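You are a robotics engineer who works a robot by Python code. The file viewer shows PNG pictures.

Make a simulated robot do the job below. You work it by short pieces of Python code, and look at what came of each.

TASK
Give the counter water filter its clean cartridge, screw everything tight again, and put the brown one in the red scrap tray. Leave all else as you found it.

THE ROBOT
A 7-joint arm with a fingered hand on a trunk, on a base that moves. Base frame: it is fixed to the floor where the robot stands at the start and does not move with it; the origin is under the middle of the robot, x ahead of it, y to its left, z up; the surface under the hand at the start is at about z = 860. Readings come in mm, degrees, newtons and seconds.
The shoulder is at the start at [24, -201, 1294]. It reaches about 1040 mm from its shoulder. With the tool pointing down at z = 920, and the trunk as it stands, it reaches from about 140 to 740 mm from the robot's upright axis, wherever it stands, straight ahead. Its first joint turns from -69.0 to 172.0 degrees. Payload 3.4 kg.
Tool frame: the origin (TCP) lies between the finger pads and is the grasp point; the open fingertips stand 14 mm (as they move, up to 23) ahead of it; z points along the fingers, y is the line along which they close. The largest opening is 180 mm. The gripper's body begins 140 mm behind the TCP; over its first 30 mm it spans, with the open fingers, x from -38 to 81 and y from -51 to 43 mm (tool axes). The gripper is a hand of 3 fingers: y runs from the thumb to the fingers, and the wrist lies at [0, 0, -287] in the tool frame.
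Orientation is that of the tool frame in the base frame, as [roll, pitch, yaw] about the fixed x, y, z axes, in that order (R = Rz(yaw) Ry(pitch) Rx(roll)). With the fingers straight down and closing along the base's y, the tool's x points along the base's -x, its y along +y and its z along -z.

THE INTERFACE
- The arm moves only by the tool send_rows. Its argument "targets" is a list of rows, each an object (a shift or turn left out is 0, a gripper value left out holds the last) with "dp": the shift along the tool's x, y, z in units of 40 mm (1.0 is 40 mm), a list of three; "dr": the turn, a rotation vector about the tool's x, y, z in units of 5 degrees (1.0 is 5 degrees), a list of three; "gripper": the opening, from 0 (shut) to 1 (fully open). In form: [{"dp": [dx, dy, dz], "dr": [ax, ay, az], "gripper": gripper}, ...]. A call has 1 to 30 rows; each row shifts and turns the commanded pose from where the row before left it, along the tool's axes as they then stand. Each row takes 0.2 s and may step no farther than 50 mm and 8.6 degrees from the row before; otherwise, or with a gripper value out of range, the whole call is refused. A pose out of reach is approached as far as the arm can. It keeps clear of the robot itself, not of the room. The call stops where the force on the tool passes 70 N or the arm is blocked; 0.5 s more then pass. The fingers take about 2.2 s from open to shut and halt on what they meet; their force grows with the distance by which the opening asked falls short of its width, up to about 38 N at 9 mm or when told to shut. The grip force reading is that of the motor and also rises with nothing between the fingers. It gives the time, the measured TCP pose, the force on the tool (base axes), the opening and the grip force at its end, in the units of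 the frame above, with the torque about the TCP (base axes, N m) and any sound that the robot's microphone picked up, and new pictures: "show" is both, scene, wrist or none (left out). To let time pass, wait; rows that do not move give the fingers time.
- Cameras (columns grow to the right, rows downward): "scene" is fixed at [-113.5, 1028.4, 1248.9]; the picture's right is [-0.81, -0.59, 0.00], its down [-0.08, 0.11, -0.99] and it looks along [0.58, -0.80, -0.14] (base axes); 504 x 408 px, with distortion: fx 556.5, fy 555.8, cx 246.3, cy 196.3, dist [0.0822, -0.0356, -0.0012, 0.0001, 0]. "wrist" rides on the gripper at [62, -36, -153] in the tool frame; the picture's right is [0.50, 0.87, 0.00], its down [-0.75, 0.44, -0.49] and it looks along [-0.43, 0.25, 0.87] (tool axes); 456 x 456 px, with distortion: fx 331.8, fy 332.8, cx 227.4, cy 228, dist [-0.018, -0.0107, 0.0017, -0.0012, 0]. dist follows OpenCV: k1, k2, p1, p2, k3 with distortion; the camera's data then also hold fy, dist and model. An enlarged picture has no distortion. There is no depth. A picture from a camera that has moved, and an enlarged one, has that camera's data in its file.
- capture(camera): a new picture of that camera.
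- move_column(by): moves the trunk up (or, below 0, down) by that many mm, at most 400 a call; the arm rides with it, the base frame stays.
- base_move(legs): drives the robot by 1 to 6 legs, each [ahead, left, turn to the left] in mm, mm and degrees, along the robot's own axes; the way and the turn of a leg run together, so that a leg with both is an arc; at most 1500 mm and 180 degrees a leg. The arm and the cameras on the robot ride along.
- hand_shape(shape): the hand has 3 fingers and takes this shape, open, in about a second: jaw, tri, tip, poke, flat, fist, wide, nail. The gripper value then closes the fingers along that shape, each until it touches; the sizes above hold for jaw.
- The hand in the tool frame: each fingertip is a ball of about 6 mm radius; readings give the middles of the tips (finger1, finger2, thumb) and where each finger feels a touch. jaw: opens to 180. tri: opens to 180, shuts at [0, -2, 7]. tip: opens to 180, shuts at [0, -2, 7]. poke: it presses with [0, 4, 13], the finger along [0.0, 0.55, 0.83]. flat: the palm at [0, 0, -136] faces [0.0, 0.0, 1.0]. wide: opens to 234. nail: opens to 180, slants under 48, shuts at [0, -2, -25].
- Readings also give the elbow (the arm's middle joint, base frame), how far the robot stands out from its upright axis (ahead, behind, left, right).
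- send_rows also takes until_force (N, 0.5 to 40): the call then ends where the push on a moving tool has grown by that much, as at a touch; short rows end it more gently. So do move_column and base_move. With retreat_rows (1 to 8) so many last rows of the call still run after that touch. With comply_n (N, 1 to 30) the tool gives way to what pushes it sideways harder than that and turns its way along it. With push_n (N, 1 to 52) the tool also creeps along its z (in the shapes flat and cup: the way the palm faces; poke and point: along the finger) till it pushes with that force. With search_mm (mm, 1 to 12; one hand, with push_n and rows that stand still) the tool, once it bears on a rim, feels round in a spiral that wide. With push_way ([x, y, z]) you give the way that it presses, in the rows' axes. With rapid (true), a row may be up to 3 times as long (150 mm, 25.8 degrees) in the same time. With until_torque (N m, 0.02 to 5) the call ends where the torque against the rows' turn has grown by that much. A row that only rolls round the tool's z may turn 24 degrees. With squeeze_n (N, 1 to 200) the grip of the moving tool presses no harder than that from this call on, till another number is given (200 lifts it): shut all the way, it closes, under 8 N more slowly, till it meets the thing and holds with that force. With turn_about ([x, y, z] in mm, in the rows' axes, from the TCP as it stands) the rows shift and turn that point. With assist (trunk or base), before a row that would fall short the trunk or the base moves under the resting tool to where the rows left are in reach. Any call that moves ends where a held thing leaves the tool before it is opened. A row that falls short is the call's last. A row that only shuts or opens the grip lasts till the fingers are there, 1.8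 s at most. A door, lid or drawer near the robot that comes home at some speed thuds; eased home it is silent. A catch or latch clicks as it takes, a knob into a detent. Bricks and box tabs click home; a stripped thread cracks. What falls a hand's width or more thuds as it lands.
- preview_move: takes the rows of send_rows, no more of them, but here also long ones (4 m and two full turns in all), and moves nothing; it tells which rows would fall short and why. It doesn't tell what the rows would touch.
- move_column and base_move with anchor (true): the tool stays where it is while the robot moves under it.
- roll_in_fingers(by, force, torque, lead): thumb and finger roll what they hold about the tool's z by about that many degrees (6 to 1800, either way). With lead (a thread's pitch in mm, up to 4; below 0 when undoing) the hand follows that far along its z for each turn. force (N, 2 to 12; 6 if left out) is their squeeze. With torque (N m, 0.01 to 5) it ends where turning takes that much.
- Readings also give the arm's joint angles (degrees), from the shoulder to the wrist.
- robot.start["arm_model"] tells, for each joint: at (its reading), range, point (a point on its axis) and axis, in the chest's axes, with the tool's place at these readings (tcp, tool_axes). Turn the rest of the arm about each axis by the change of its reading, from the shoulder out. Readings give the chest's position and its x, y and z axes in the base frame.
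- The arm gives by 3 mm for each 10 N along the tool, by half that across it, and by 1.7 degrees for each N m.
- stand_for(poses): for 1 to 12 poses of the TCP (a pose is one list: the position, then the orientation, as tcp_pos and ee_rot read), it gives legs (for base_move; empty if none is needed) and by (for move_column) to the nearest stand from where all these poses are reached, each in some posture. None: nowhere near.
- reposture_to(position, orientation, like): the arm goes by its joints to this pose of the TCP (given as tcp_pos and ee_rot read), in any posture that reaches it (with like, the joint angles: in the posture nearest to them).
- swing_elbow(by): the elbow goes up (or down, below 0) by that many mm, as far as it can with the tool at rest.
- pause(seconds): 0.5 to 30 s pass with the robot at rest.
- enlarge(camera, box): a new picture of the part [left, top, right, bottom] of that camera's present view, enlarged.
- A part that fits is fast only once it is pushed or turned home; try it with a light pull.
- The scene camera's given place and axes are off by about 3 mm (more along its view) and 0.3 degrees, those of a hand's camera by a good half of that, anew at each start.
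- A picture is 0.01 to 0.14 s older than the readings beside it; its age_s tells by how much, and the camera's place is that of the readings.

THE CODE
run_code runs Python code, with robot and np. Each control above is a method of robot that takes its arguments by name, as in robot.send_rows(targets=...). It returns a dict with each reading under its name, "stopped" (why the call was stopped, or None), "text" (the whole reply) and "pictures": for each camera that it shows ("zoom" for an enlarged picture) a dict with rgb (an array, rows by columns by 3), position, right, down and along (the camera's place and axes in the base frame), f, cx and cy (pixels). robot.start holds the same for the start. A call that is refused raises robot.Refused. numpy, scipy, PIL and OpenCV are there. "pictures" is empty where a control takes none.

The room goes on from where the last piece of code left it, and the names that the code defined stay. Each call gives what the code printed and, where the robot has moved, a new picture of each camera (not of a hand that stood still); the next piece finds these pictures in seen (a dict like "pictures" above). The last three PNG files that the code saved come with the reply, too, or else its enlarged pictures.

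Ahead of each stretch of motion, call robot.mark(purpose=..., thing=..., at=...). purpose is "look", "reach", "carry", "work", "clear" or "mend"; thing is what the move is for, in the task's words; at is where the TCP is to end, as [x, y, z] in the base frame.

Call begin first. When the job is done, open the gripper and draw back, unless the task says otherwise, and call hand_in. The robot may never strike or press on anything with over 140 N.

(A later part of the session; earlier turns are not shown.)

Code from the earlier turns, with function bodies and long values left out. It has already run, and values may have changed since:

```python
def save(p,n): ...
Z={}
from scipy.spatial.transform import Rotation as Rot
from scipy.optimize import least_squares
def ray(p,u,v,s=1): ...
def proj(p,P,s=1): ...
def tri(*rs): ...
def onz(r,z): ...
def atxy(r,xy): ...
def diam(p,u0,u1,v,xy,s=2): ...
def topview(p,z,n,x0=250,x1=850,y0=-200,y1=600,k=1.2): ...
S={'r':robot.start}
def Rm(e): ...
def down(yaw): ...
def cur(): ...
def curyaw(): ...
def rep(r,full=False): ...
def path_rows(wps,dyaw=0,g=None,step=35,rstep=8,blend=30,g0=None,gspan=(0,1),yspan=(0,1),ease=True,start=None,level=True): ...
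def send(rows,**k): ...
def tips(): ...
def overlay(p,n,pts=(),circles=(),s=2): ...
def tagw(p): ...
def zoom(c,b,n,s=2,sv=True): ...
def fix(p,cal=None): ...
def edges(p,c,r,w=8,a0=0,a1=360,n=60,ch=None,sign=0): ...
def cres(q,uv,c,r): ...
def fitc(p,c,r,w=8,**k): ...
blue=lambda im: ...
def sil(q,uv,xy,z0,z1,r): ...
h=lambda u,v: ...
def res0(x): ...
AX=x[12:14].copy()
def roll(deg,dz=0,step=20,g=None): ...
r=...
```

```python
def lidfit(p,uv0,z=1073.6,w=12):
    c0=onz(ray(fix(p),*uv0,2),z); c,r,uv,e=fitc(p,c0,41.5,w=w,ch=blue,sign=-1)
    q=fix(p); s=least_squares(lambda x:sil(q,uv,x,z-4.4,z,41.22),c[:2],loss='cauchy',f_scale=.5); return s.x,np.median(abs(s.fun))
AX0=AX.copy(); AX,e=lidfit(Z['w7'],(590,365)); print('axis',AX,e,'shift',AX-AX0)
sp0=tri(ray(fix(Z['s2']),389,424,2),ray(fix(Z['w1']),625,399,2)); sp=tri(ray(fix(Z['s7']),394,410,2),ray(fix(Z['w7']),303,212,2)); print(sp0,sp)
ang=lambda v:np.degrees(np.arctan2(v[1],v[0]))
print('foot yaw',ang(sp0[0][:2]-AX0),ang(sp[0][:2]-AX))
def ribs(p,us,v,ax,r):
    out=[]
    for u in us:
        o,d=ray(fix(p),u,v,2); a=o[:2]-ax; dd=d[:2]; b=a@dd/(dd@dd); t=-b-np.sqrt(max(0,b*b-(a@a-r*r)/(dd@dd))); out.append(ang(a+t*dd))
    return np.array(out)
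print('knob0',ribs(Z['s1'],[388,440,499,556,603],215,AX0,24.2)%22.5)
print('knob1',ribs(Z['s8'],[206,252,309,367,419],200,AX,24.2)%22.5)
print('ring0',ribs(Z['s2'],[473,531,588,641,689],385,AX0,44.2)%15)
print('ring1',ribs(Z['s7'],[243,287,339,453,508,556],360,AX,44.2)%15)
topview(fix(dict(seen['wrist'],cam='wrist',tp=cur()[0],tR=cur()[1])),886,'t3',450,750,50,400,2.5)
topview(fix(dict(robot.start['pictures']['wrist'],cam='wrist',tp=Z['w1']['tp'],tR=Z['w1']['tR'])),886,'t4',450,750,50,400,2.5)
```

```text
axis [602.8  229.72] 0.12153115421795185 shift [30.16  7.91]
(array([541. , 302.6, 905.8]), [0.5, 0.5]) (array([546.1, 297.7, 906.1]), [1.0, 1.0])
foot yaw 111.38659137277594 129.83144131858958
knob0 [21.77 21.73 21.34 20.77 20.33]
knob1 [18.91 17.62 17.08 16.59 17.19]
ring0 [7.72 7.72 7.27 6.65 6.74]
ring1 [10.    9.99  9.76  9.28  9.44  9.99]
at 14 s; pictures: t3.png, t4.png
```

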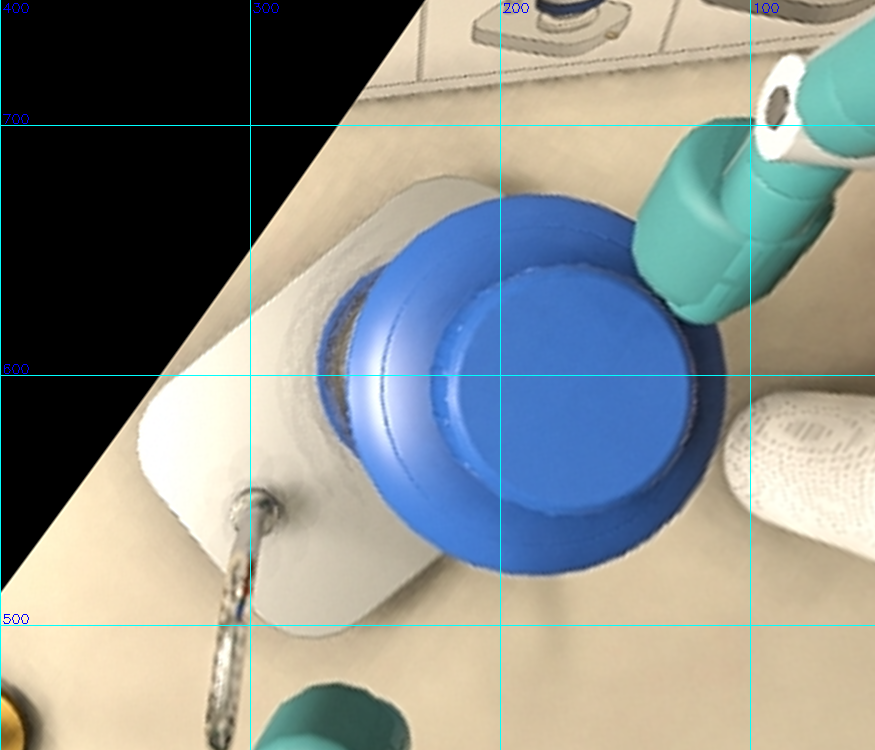

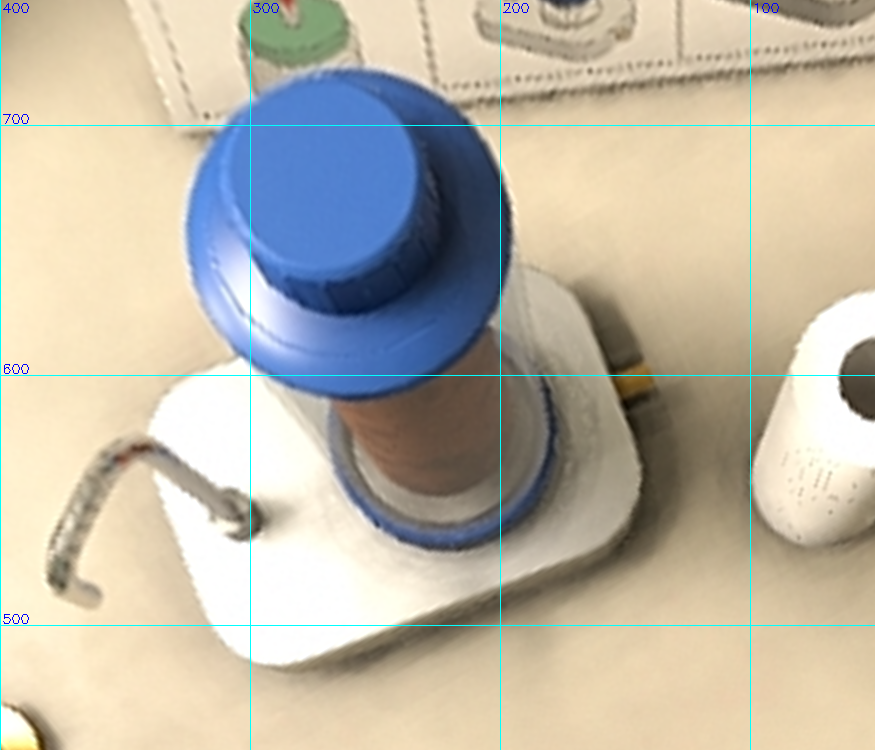

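```python
robot.mark(purpose='mend',thing='filter housing (wider grip)',at=[*AX,1066])
r=send(path_rows([[*AX,1120],[*AX,1066]],dyaw=-22,g=108,g0=108,step=25,blend=15)+[{'gripper':0}])
print(tips(),tips().mean(0))
zoom('scene',[140,150,264,250],'s6')
```

```text
t 17.5 stop None pos [601.8, 232.9, 1066.0] rot [179.7, -0.1, 2.1] F [0.5, 1.2, 0.4] M [-0.1, -0.02, 0.04] open 73.0 grip 38.1 q [105.7, -17.4, -104.7, 52.9, 112.7, -83.9, 155.0]
    {'fingertips': [[38.1, 22.7, 7.6], [-38.0, 22.5, 6.9], [-0.1, -40.4, 6.0]], 'touch': [[36.1, 21.5, 6.4], [-36.1, 21.4, 6.8], [0.7, -37.0, 6.5]], "joints allow a turn about the tool's z of": [20.0, -330.0]}
[[ 640.72  211.57 1058.59]
 [ 564.66  208.99 1059.15]
 [ 600.23  273.24 1059.79]] [ 601.87  231.27 1059.18]
at 18 s; pictures: scene, wrist, s6.png
```

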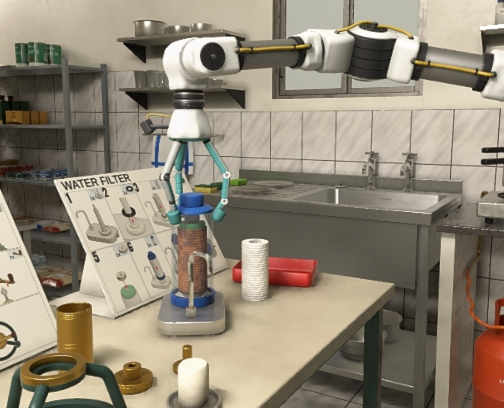

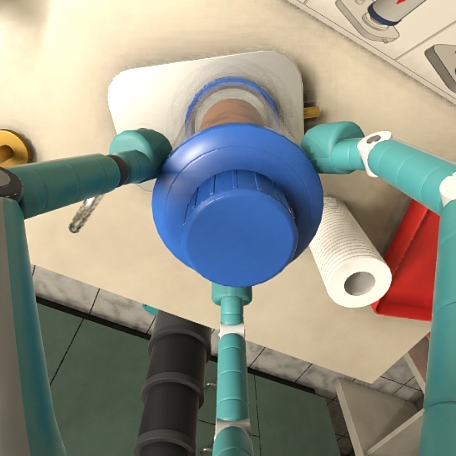

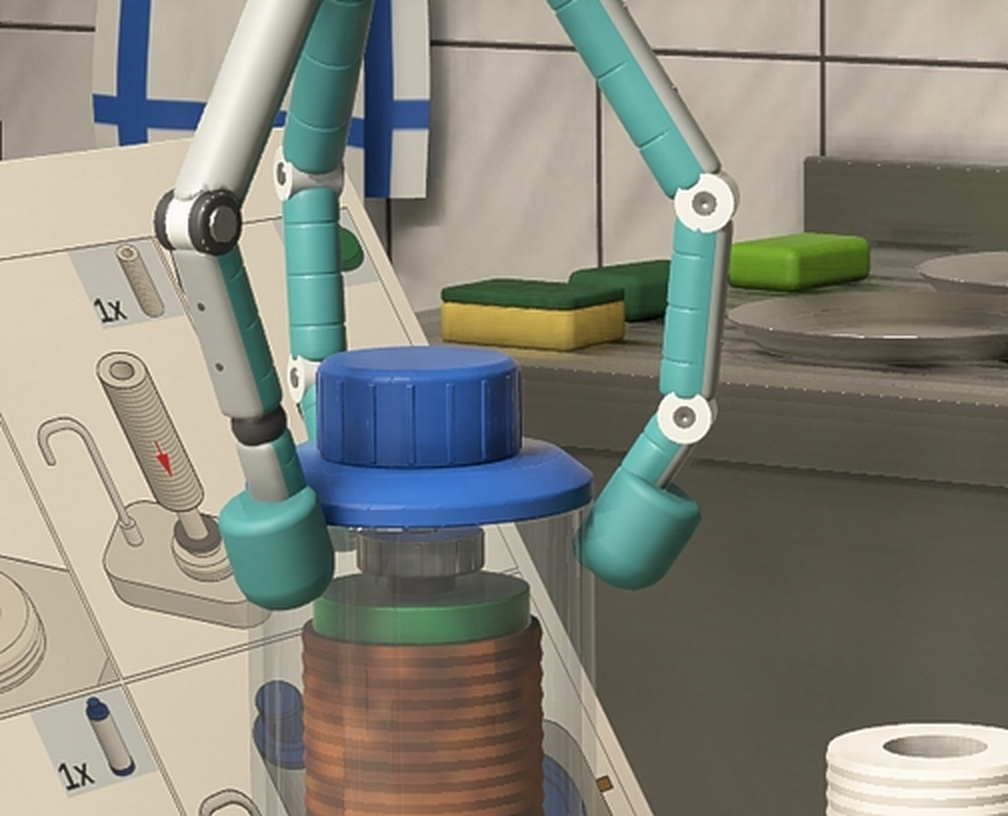

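```python
def circ():
    T=np.array(S['r']['fingertips'],float)[:,:2]; A_=2*(T[1:]-T[0]); b=(T[1:]**2).sum(1)-(T[0]**2).sum(); c=np.linalg.solve(A_,b); return c,np.linalg.norm(T[0]-c)
def roll(deg,dz=0,step=20,g=None,c=(0,0)):
    n=int(np.ceil(abs(deg)/step-1e-9)); c=np.r_[c,0.]; d=c-Rot.from_euler('z',-deg/n,degrees=True).apply(c)
    rows=[{'dp':[d[0]/40,d[1]/40,-dz/n/40],'dr':[0,0,-deg/n/5]} for _ in range(n)]
    if g is not None:
        for r_ in rows: r_['gripper']=g/180
    return rows
def footyaw(n='s7'):
    p=zoom('scene',[150,265,255,350],n); return p
GC,_=circ(); print(GC,_)
robot.mark(purpose='work',thing='filter housing (unscrew)',at=[*AX,1064])
r=send([{}]*2+roll(6,step=2,c=GC),push_n=18,until_torque=0.75)
print(circ()); footyaw();zoom('scene',[165,185,249,253],'s8')
```

```text
[0.1  2.59] 42.99074895255167
t 19.1 stop None pos [603.2, 231.3, 1064.1] rot [179.8, -0.6, 7.7] F [0.7, 3.4, 19.0] M [-0.04, 0.16, -0.06] open 73.3 grip 38.6 q [104.9, -17.3, -104.1, 52.8, 111.2, -84.0, 149.5]
    {'fingertips': [[37.8, 24.2, 5.5], [-38.5, 21.8, 6.3], [-0.1, -40.4, 6.0]], 'touch': [[35.4, 21.7, 6.0], [-36.6, 21.7, 5.9], [0.5, -37.1, 5.9]], "joints allow a turn about the tool's z of": [30.0, -320.0]}
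(array([0.29, 2.79]), np.float64(43.19318723292561))
at 19 s; pictures: scene, wrist, s7.png, s8.png
```

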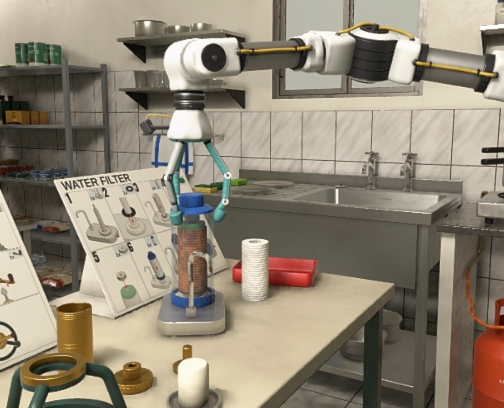

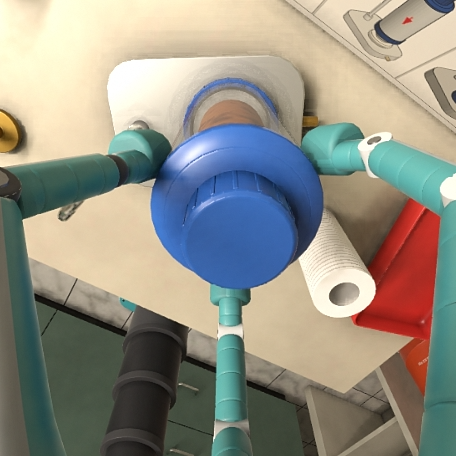

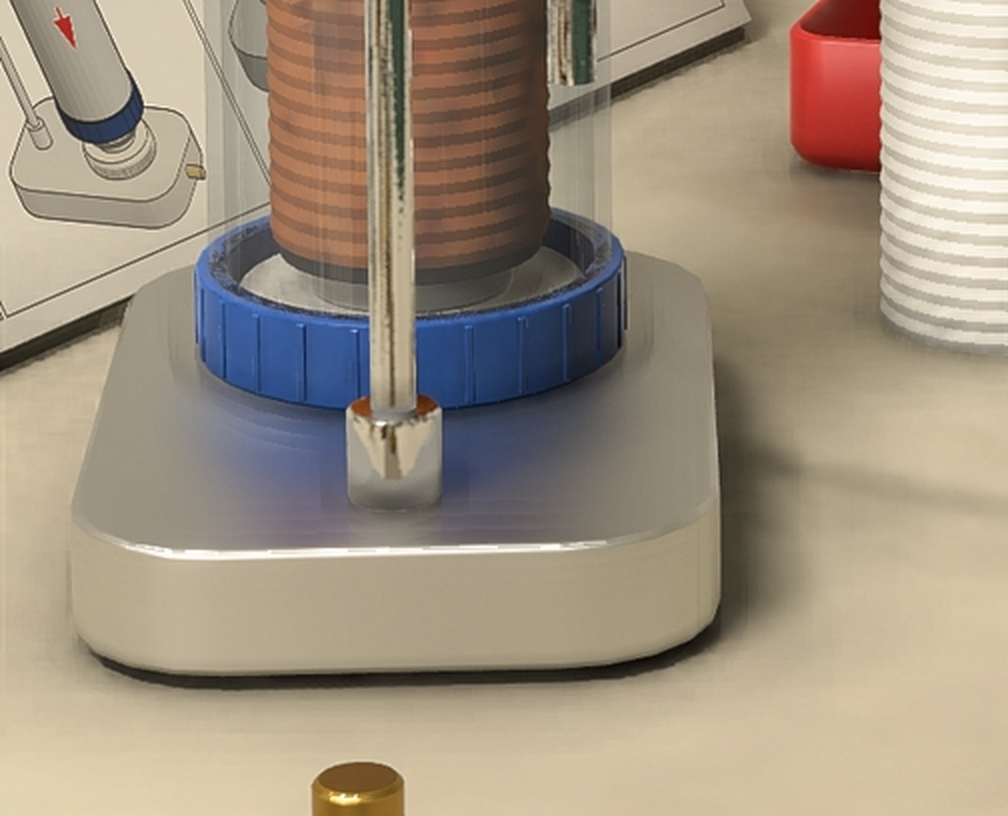

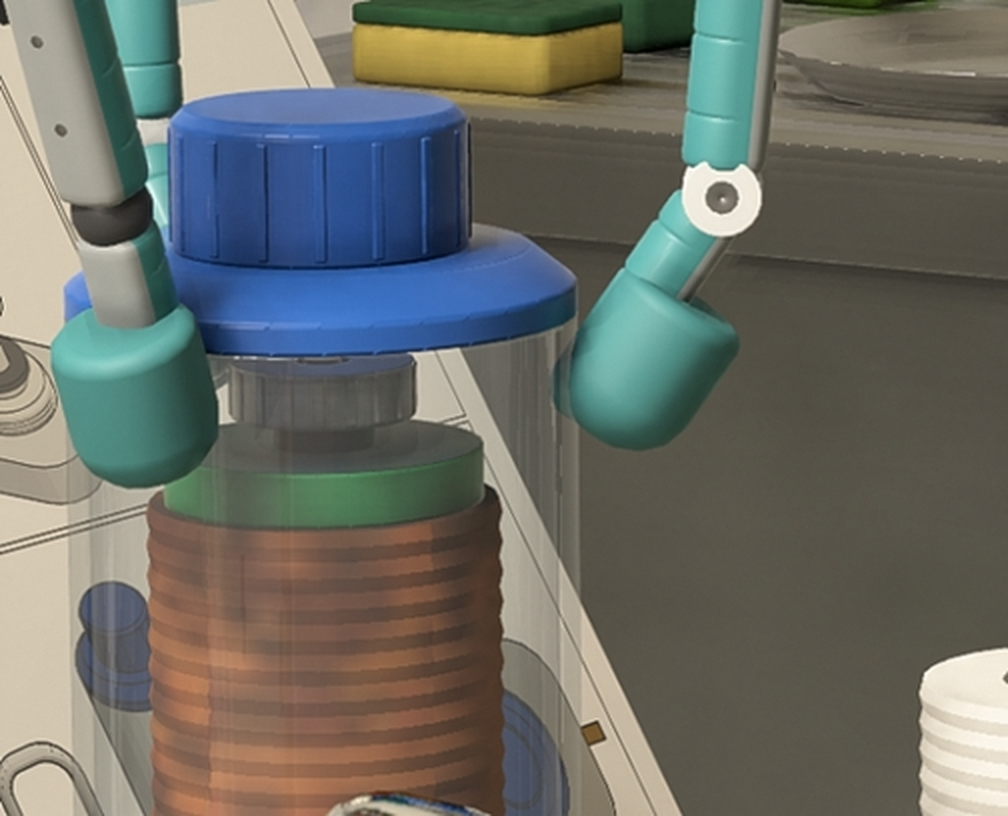

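```python
r=send(roll(120,step=15,c=GC),push_n=3,until_torque=0.5)
print(circ()); footyaw();zoom('scene',[165,185,249,253],'s8')
```

```text
t 21.3 stop None pos [601.7, 226.6, 1065.9] rot [179.7, 0.1, 127.6] F [-1.2, -0.3, 4.3] M [0.05, -0.03, -0.03] open 73.2 grip 37.9 q [98.3, -14.1, -91.6, 56.8, 97.6, -90.9, 33.2]
    {'fingertips': [[37.8, 23.1, 7.6], [-38.8, 22.8, 6.9], [-0.1, -40.4, 6.0]], 'touch': [[35.5, 21.7, 7.0], [-36.4, 21.1, 6.2], [0.4, -36.9, 5.9]], "joints allow a turn about the tool's z of": [140.0, -200.0]}
(array([-0.42,  2.85]), np.float64(43.25326881923447))
at 21 s; pictures: scene, wrist, s7.png, s8.png
```

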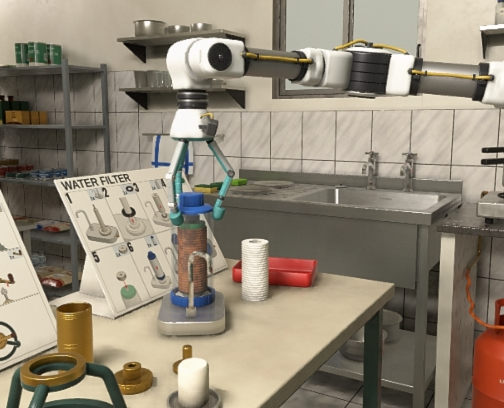

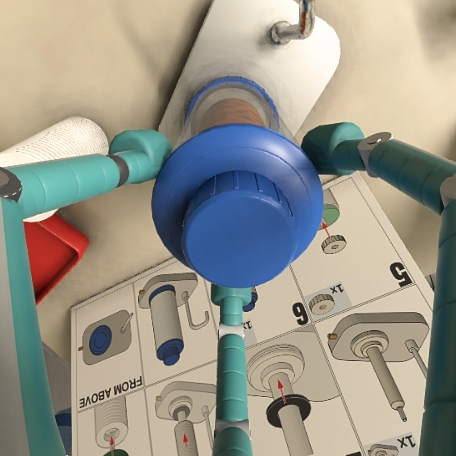

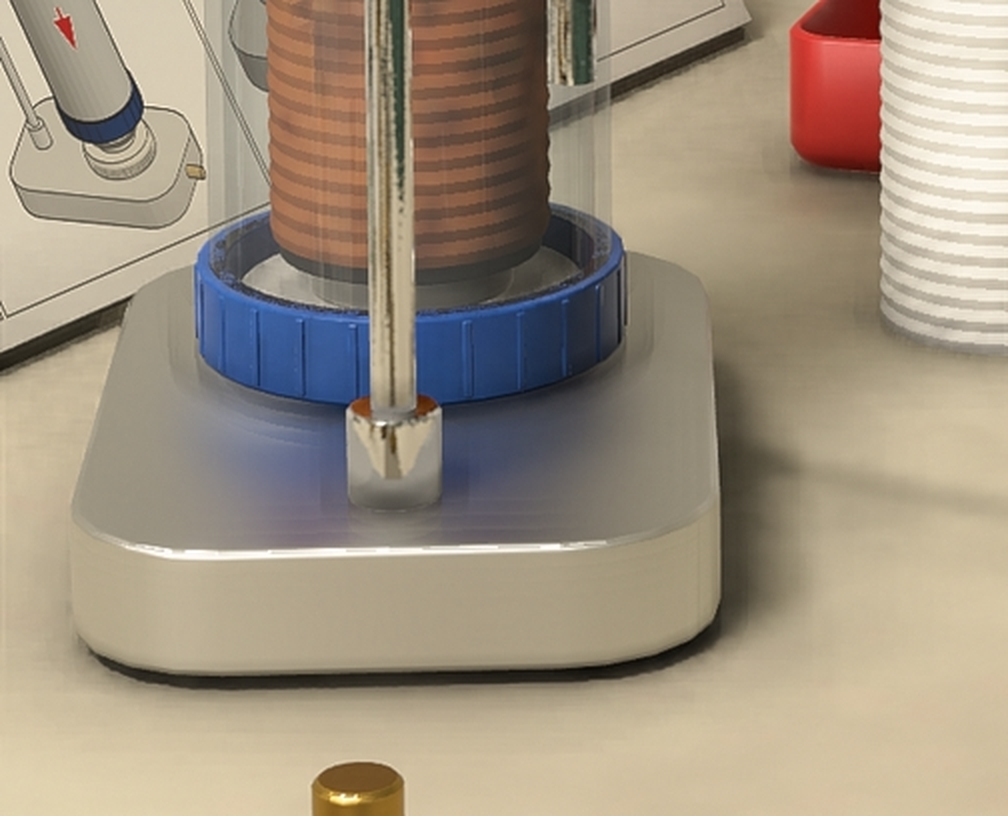

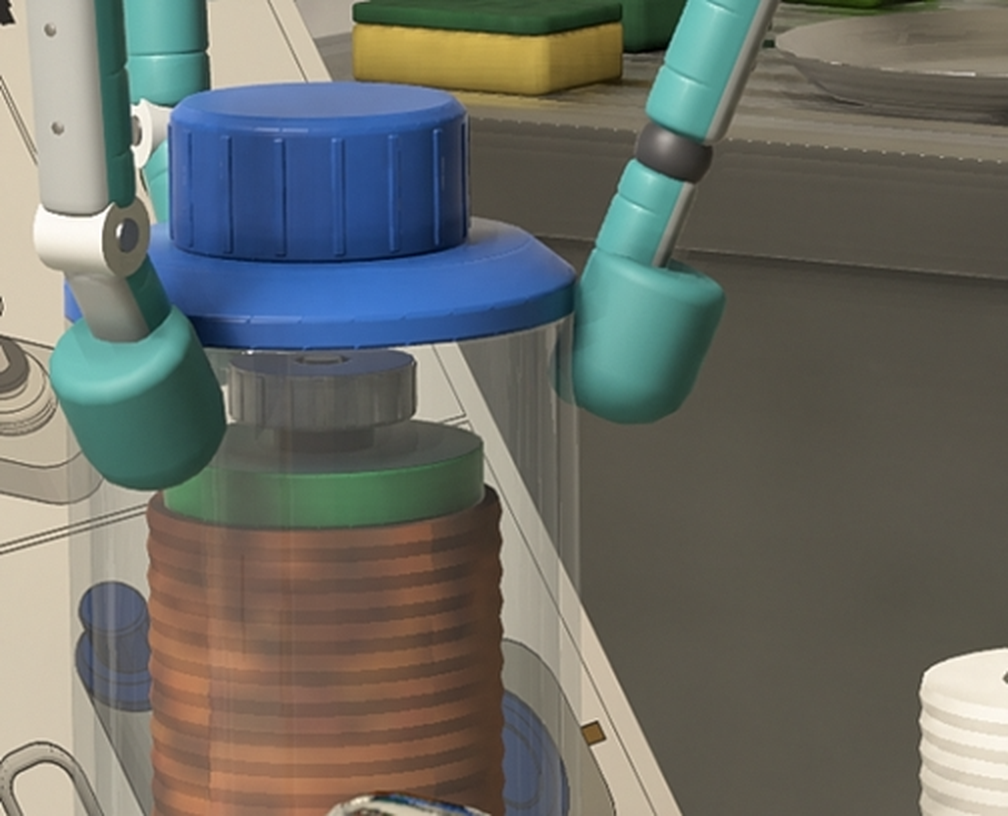

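```python
def knobtop(n='s8',box=[165,175,249,243]):
    p=zoom('scene',box,n); return p
r=send(roll(192,dz=3.4,step=16,c=GC),until_torque=0.5)
print(circ()); footyaw();zoom('scene',[165,185,249,253],'s8')
```

```text
t 24.3 stop None pos [605.9, 231.2, 1066.7] rot [179.6, -0.1, -39.8] F [2.5, 1.8, 1.5] M [-0.03, 0.06, -0.05] open 73.3 grip 38.4 q [94.1, -15.9, -86.1, 53.4, 90.7, -94.5, -161.0]
    {'fingertips': [[38.1, 22.1, 6.8], [-38.1, 22.5, 7.0], [-0.1, -40.4, 6.0]], 'touch': [[35.8, 20.3, 7.1], [-35.5, 21.1, 7.1], [0.0, -37.5, 5.8]], "joints allow a turn about the tool's z of": [330.0, -10.0]}
(array([-0.1 ,  2.53]), np.float64(42.92624227220289))
at 24 s; pictures: scene, wrist, s7.png, s8.png
```

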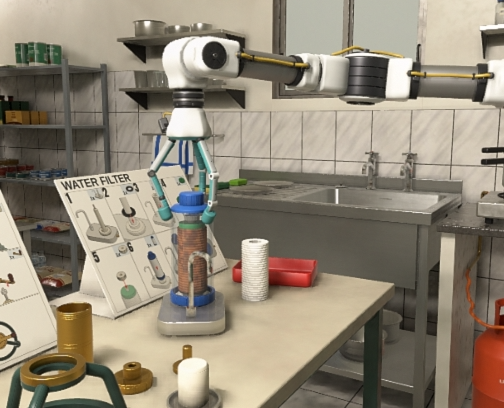

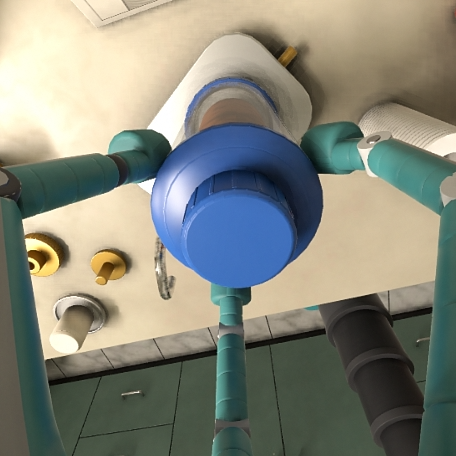

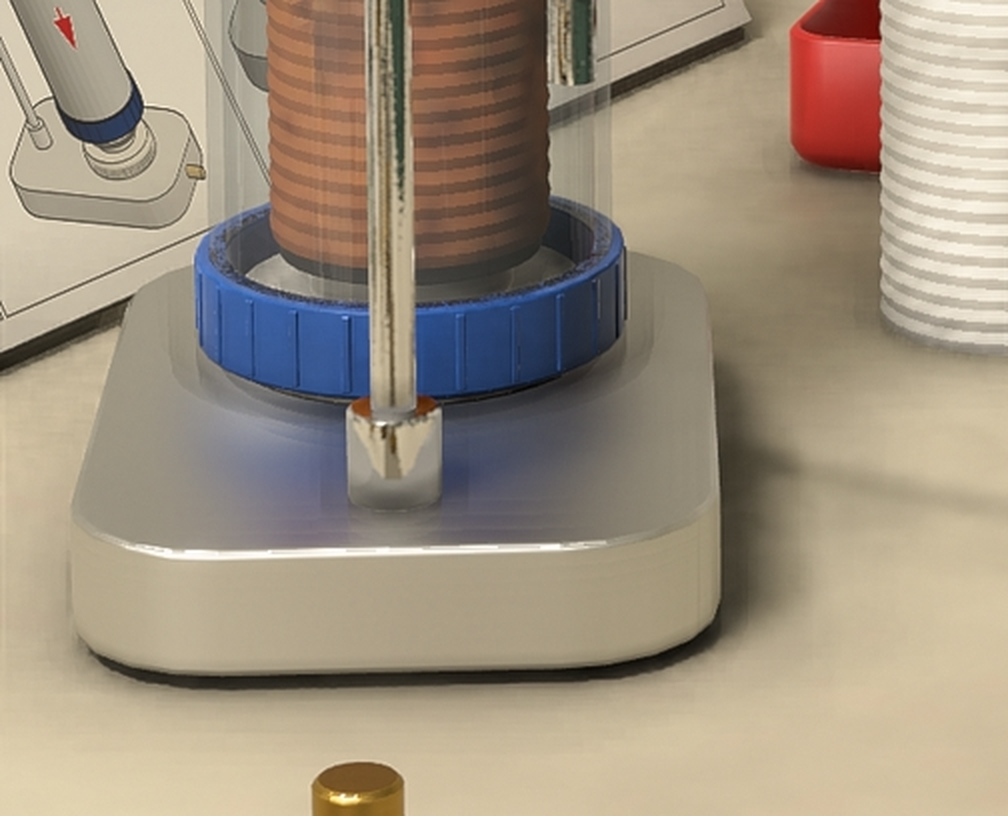

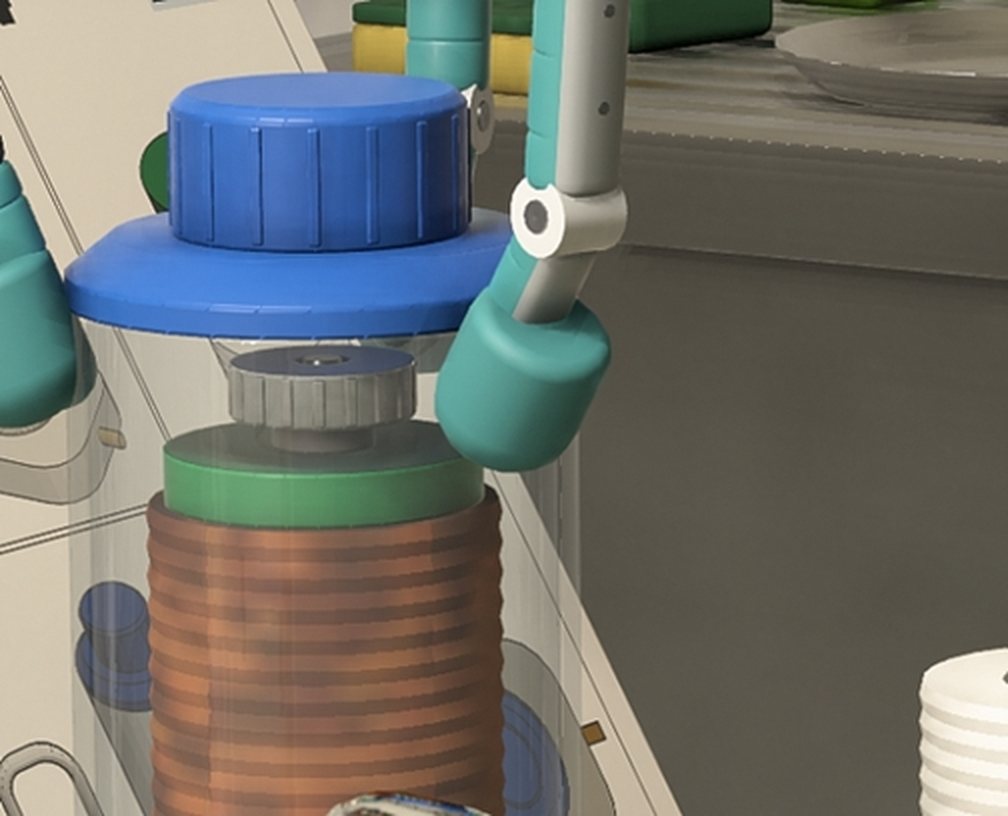

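```python
robot.mark(purpose='work',thing='filter housing (unscrew, second stroke)',at=[*AX,1072])
r=send([{'gripper':100/180}]+roll(-318,step=23.9,c=(0,0))+[{'gripper':0}])
GC,_=circ(); print(GC,_,tips().mean(0))
```

```text
t 30.0 stop None pos [604.9, 231.3, 1067.2] rot [179.7, 0.0, 2.1] F [0.3, 2.0, 0.0] M [-0.13, 0.04, -0.02] open 73.4 grip 37.8 q [94.5, -15.9, -87.2, 53.4, 91.7, -93.8, 157.4]
    {'fingertips': [[38.1, 22.1, 6.8], [-38.8, 22.8, 7.8], [-0.1, -40.4, 6.0]], 'touch': [[34.3, 21.2, 7.1], [-35.7, 21.8, 6.7], [-0.4, -37.6, 6.1]], "joints allow a turn about the tool's z of": [10.0, -320.0]}
[-0.53  2.79] 43.188252424676044 [ 604.69  229.76 1060.34]
at 30 s; pictures: scene, wrist
```

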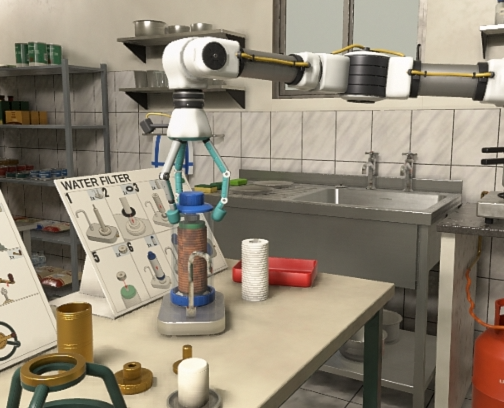

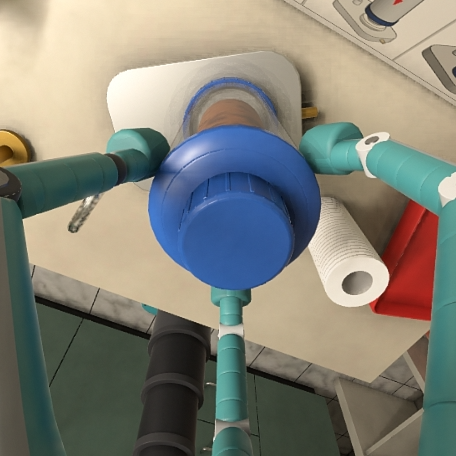

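```python
GC=np.array([0,2.6])
r=send(roll(318,dz=5.0,step=20,c=GC),until_torque=0.5)
print(circ()); footyaw();zoom('scene',[165,185,249,253],'s8')
```

```text
t 33.7 stop None pos [606.4, 230.5, 1068.9] rot [179.7, 0.1, -39.9] F [0.5, 1.2, -7.2] M [-0.09, 0.05, -0.06] open 73.3 grip 38.1 q [90.5, -16.2, -83.2, 52.9, 86.0, -95.7, -161.2]
    {'fingertips': [[37.7, 23.2, 7.2], [-38.8, 22.8, 7.8], [-0.1, -40.4, 6.0]], 'touch': [[35.1, 21.6, 7.1], [-36.7, 22.6, 6.6], [-0.5, -37.0, 6.2]], "joints allow a turn about the tool's z of": [330.0, -10.0]}
(array([-0.44,  2.84]), np.float64(43.23918752084769))
at 34 s; pictures: scene, wrist, s7.png, s8.png
```

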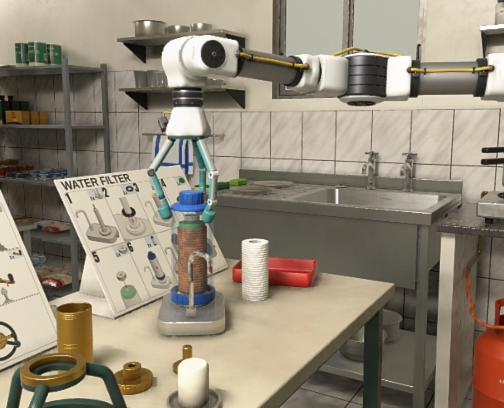

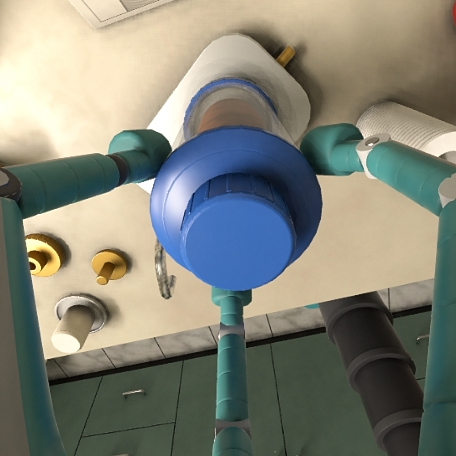

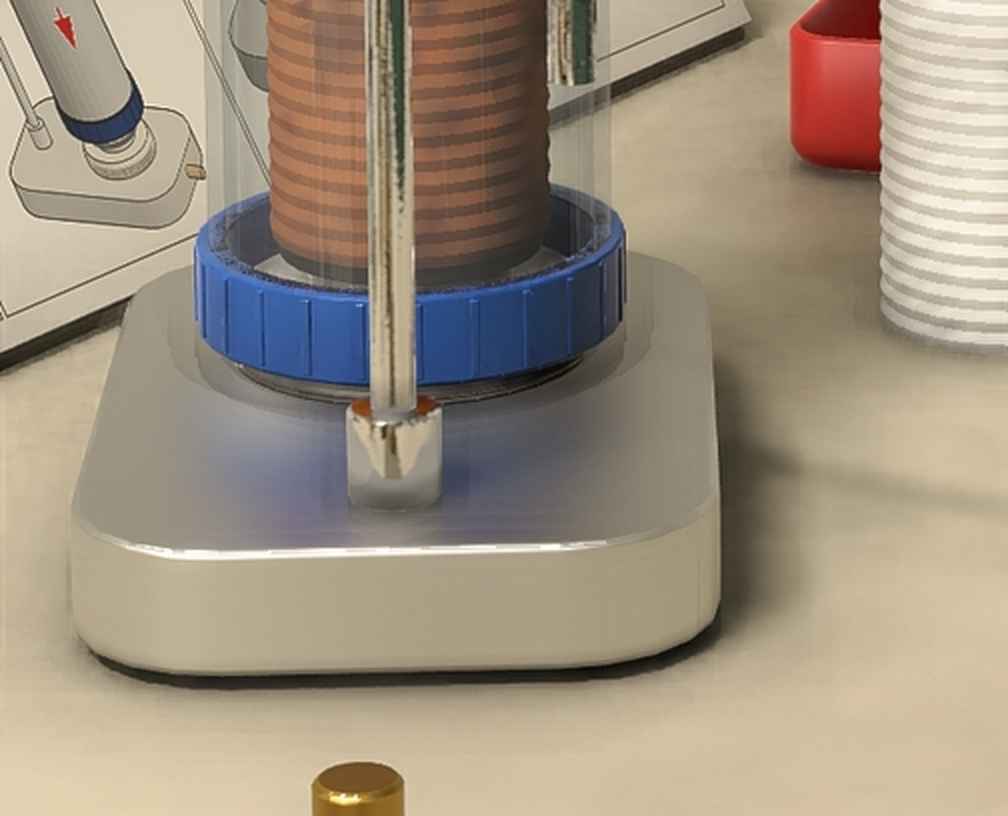

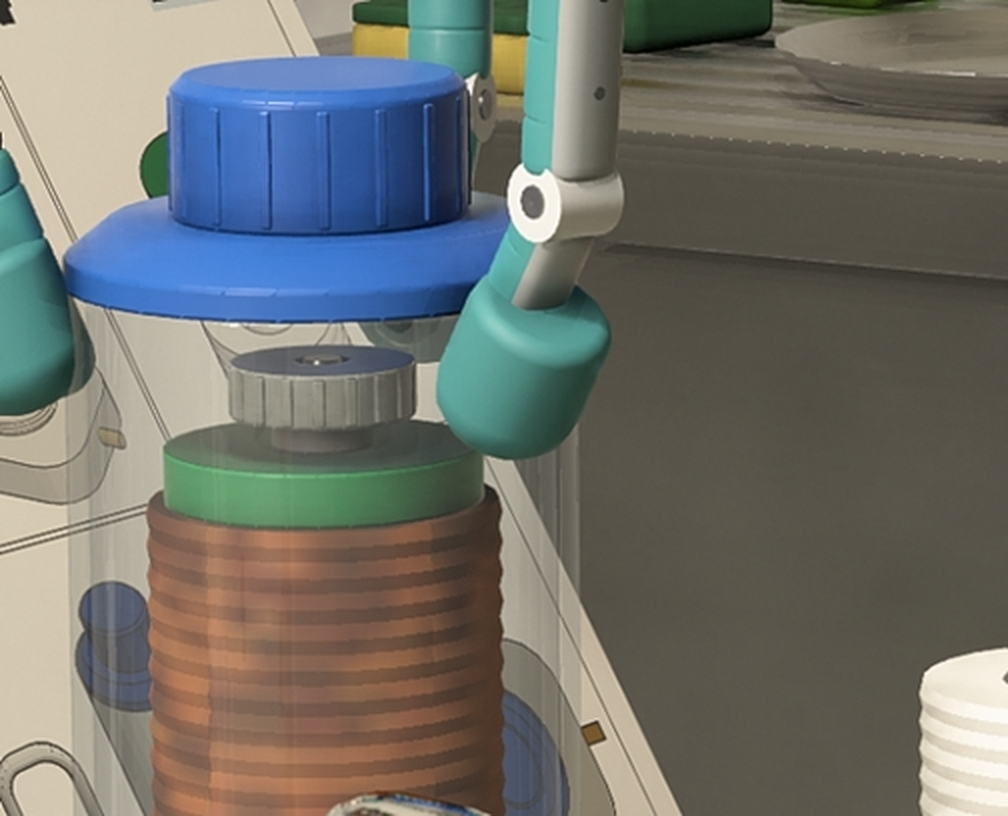

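```python
robot.mark(purpose='work',thing='filter housing (unscrew, third stroke)',at=[*AX,1075])
r=send([{'gripper':100/180}]+roll(-318,dz=-1,step=23.9,c=(0,0))+[{'gripper':0}])
print(circ(),tips().mean(0))
r=send(roll(150,dz=3.4,step=19,c=GC),until_torque=0.5)
footyaw();zoom('scene',[165,185,249,253],'s8')
```

```text
t 40.7 stop None pos [608.0, 229.4, 1070.9] rot [-180.0, -0.1, 2.1] F [1.9, 0.7, 0.1] M [-0.07, -0.02, -0.03] open 75.7 grip 38.3 q [85.7, -17.1, -74.0, 53.0, 75.4, -100.7, 156.0]
    {'fingertips': [[35.9, 19.7, 6.9], [-40.9, 24.4, 6.4], [0.4, -42.8, 7.8]], 'touch': [[32.3, 19.1, 6.6], [-38.8, 22.3, 6.7], [-1.0, -40.0, 7.2]], "joints allow a turn about the tool's z of": [20.0, -320.0]}
(array([-3.79,  0.91]), np.float64(43.91458006228782)) [ 606.5   228.91 1063.86]
t 42.9 stop None pos [601.7, 227.2, 1073.1] rot [-179.8, -0.4, 152.3] F [-7.4, -0.5, -0.6] M [-0.05, 0.08, -0.04] open 74.1 grip 38.0 q [88.6, -15.3, -80.1, 54.8, 82.8, -97.6, 7.2]
    {'fingertips': [[34.8, 20.8, 7.1], [-40.9, 24.4, 6.4], [-0.5, -42.2, 6.3]], 'touch': [[32.1, 18.4, 6.3], [-38.7, 23.0, 7.8], [-1.3, -39.2, 6.3]], "joints allow a turn about the tool's z of": [170.0, -170.0]}
at 43 s; pictures: scene, wrist, s7.png, s8.png
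```

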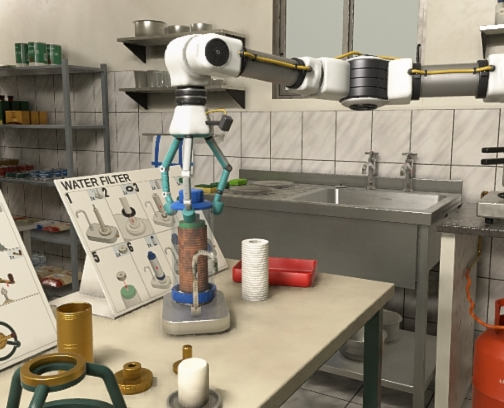

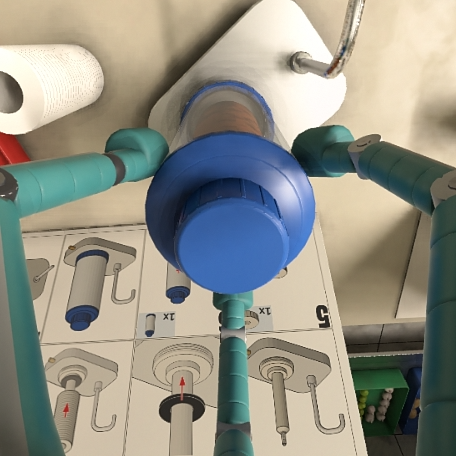

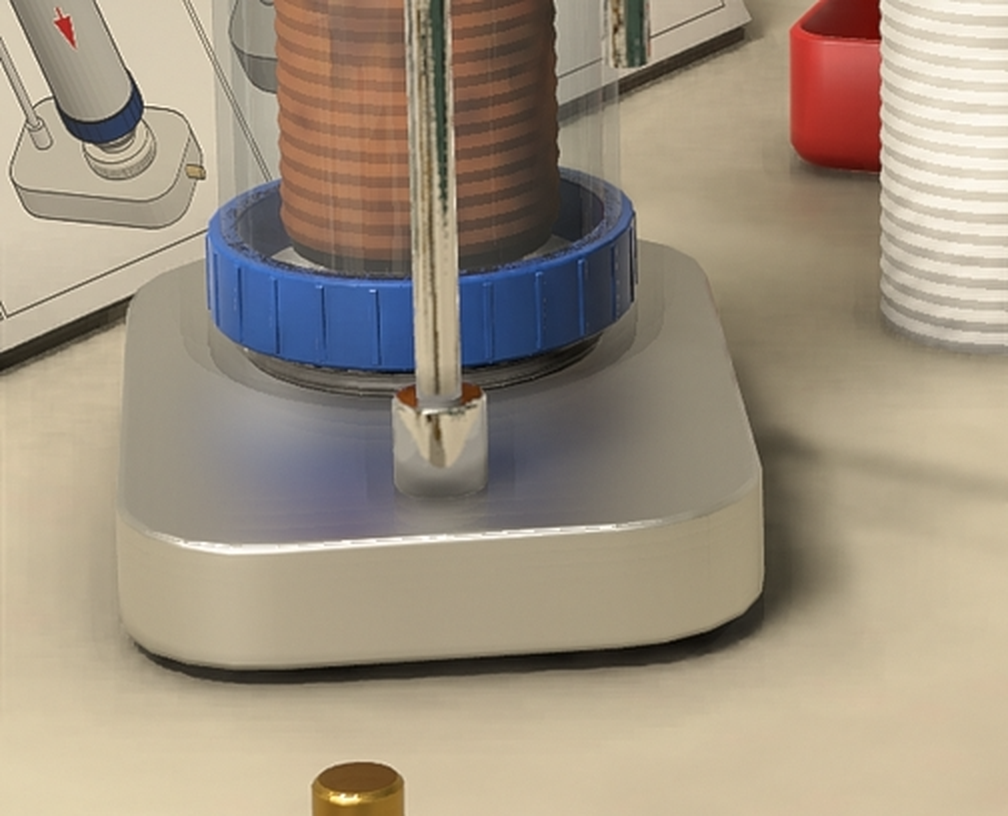

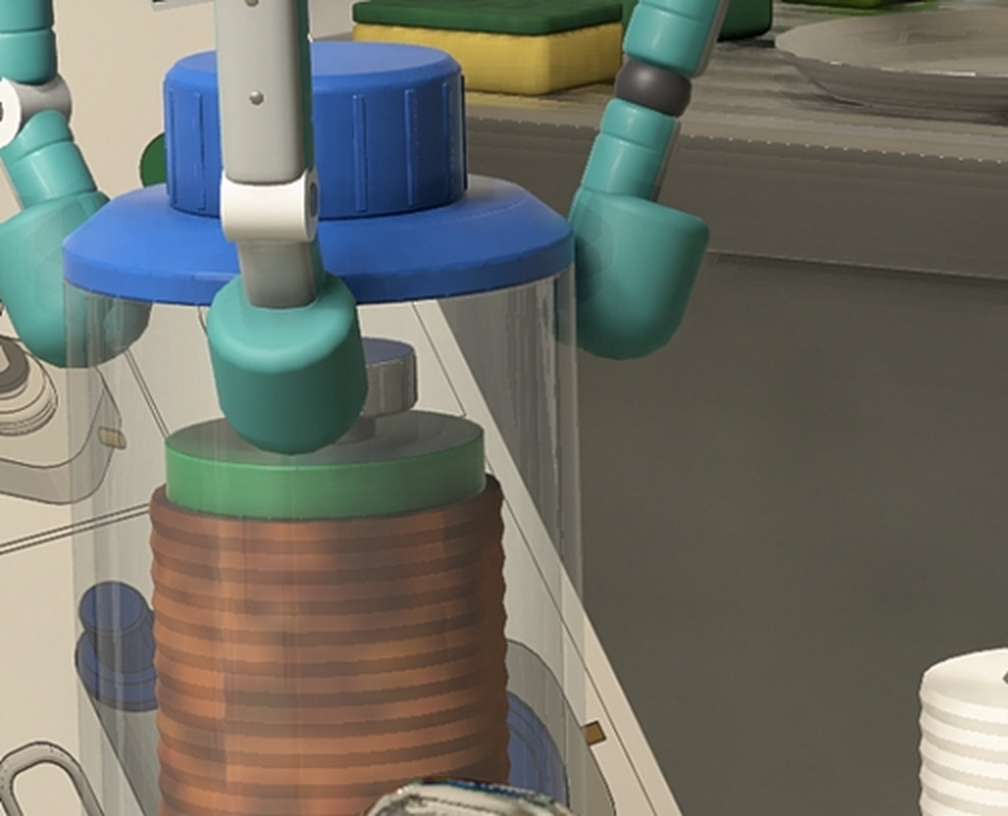

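```python
def shift(d,n=1,g=None):
    R=cur()[1]; rows=[{'dp':(R.inv().apply(d)/40/n).tolist()} for _ in range(n)]
    if g is not None:
        for r_ in rows: r_['gripper']=g/180
    return rows
robot.mark(purpose='mend',thing='filter housing (take the side load off)',at=[597,227,1073])
r=send(shift([-5,0,0],2))
print(circ(),tips().mean(0))
footyaw();zoom('scene',[165,185,249,253],'s8');zoom('wrist',[110,0,410,300],'w7')
```

```text
t 43.7 stop None pos [598.9, 225.4, 1072.1] rot [180.0, -0.2, 152.3] F [-4.9, -0.4, -1.8] M [0.07, -0.13, 0.05] open 74.0 grip 37.7 q [88.2, -14.2, -80.1, 57.4, 82.5, -97.6, 8.5]
    {'fingertips': [[33.2, 20.6, 7.4], [-42.5, 24.8, 6.4], [-0.5, -42.2, 6.3]], 'touch': [[30.7, 20.2, 7.0], [-39.8, 23.4, 7.8], [-0.7, -38.7, 6.3]], "joints allow a turn about the tool's z of": [170.0, -180.0]}
(array([-5.85,  1.11]), np.float64(43.64075137908793)) [ 602.27  224.84 1065.39]
at 44 s; pictures: scene, wrist, s7.png, s8.png, w7.png
```

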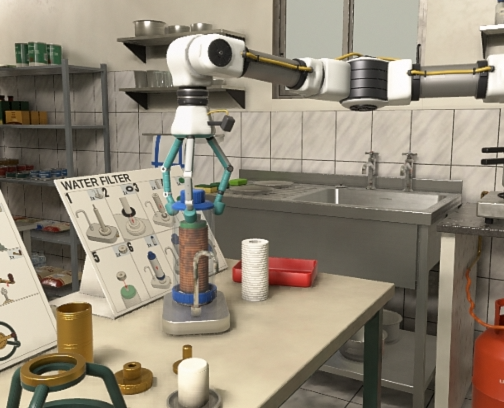

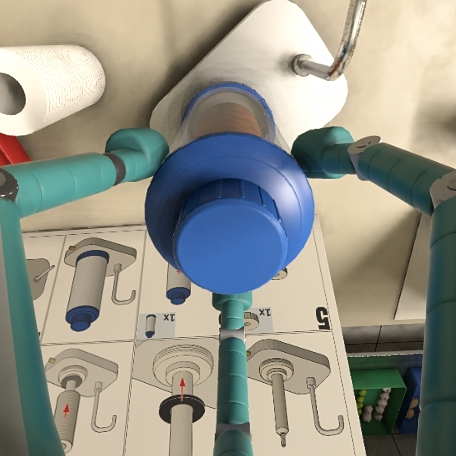

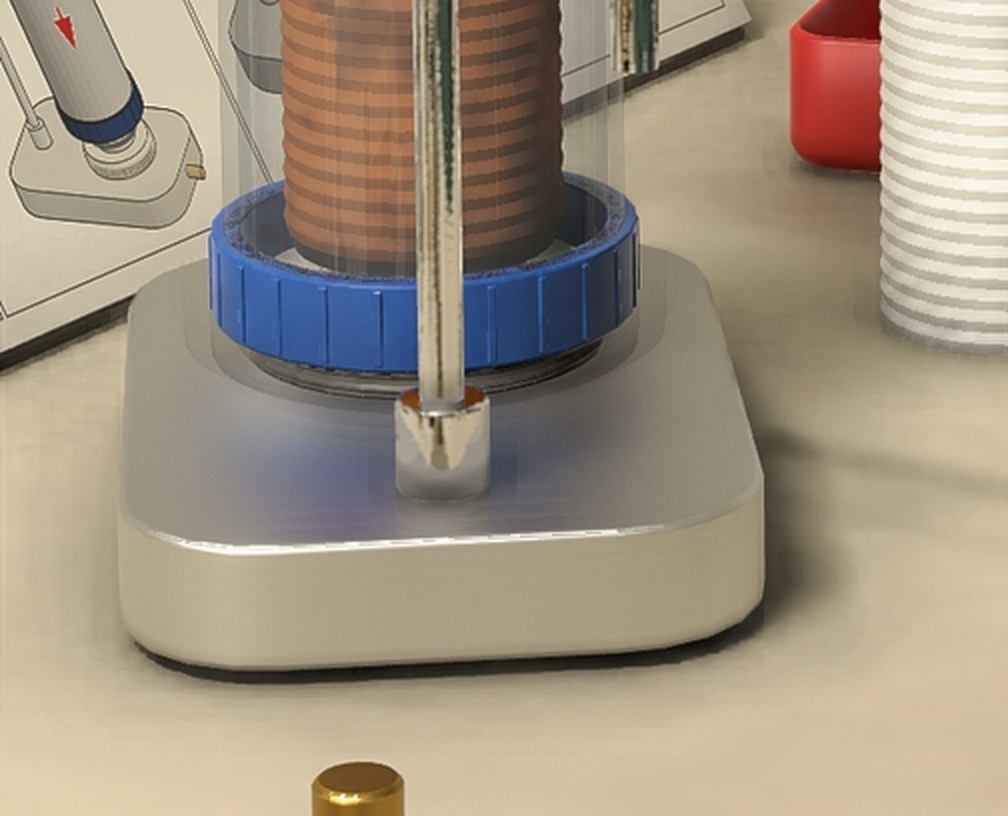

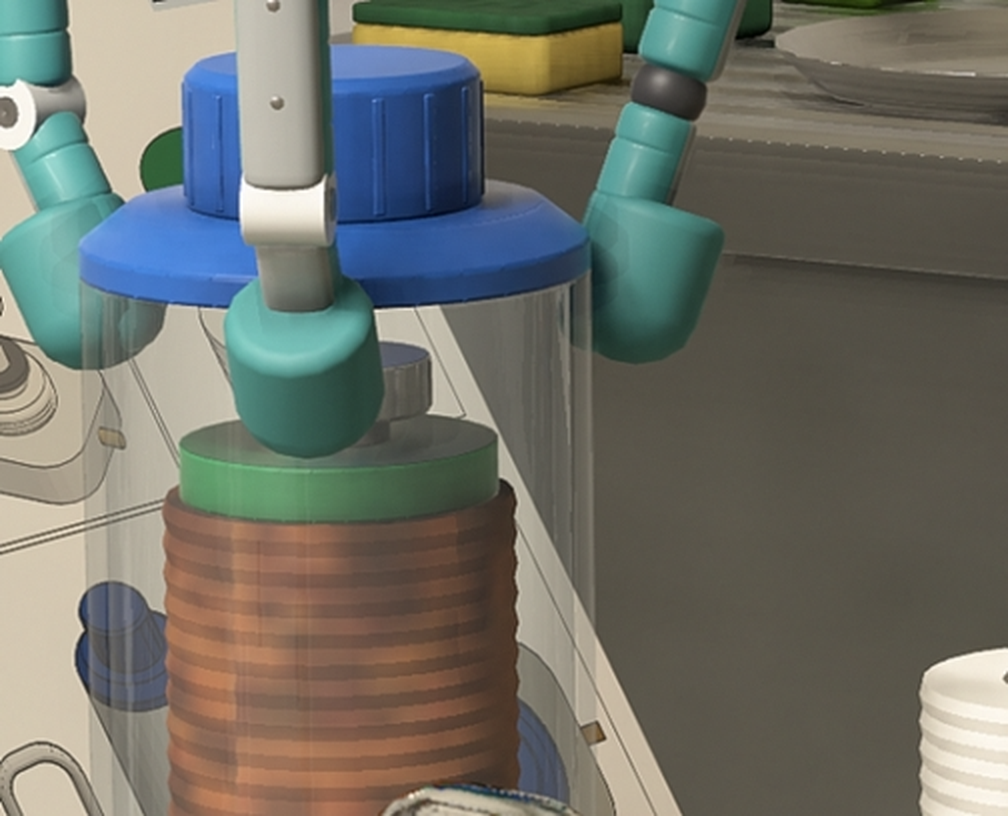

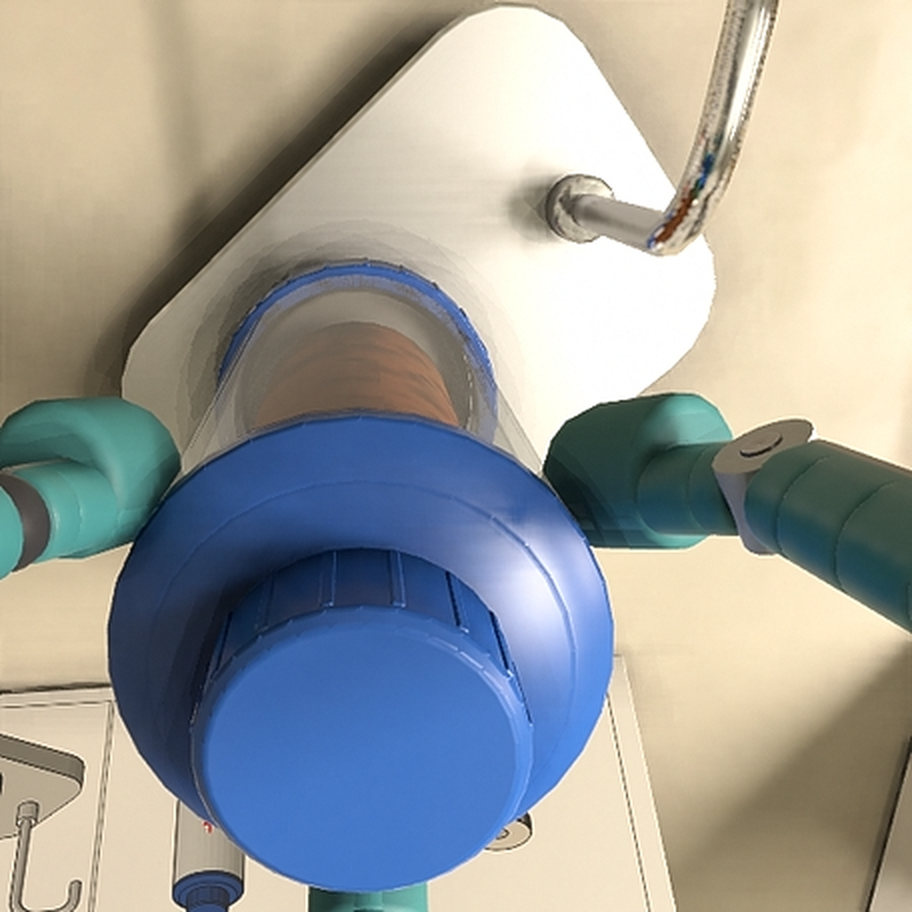

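```python
r=send(shift([-3.5,-0.5,1.0],2))
c,_=circ(); p_,R_=cur(); print(c,_,p_+R_.apply([*c,7]))
footyaw();zoom('scene',[165,185,249,253],'s8');zoom('wrist',[110,0,410,300],'w7')
```

```text
t 44.6 stop None pos [597.6, 226.0, 1071.7] rot [179.9, -0.2, 152.3] F [-0.5, -1.2, -4.3] M [0.07, -0.01, 0.02] open 74.0 grip 38.4 q [88.1, -13.7, -79.9, 58.8, 82.4, -97.7, 9.3]
    {'fingertips': [[32.2, 21.8, 7.1], [-44.0, 24.4, 6.0], [0.0, -41.7, 6.8]], 'touch': [[28.5, 20.9, 7.4], [-42.2, 21.8, 6.7], [-0.9, -38.7, 6.1]], "joints allow a turn about the tool's z of": [160.0, -180.0]}
[-6.63  1.58] 43.783830009719075 [ 604.19  224.34 1064.68]
at 45 s; pictures: scene, wrist, s7.png, s8.png, w7.png
```

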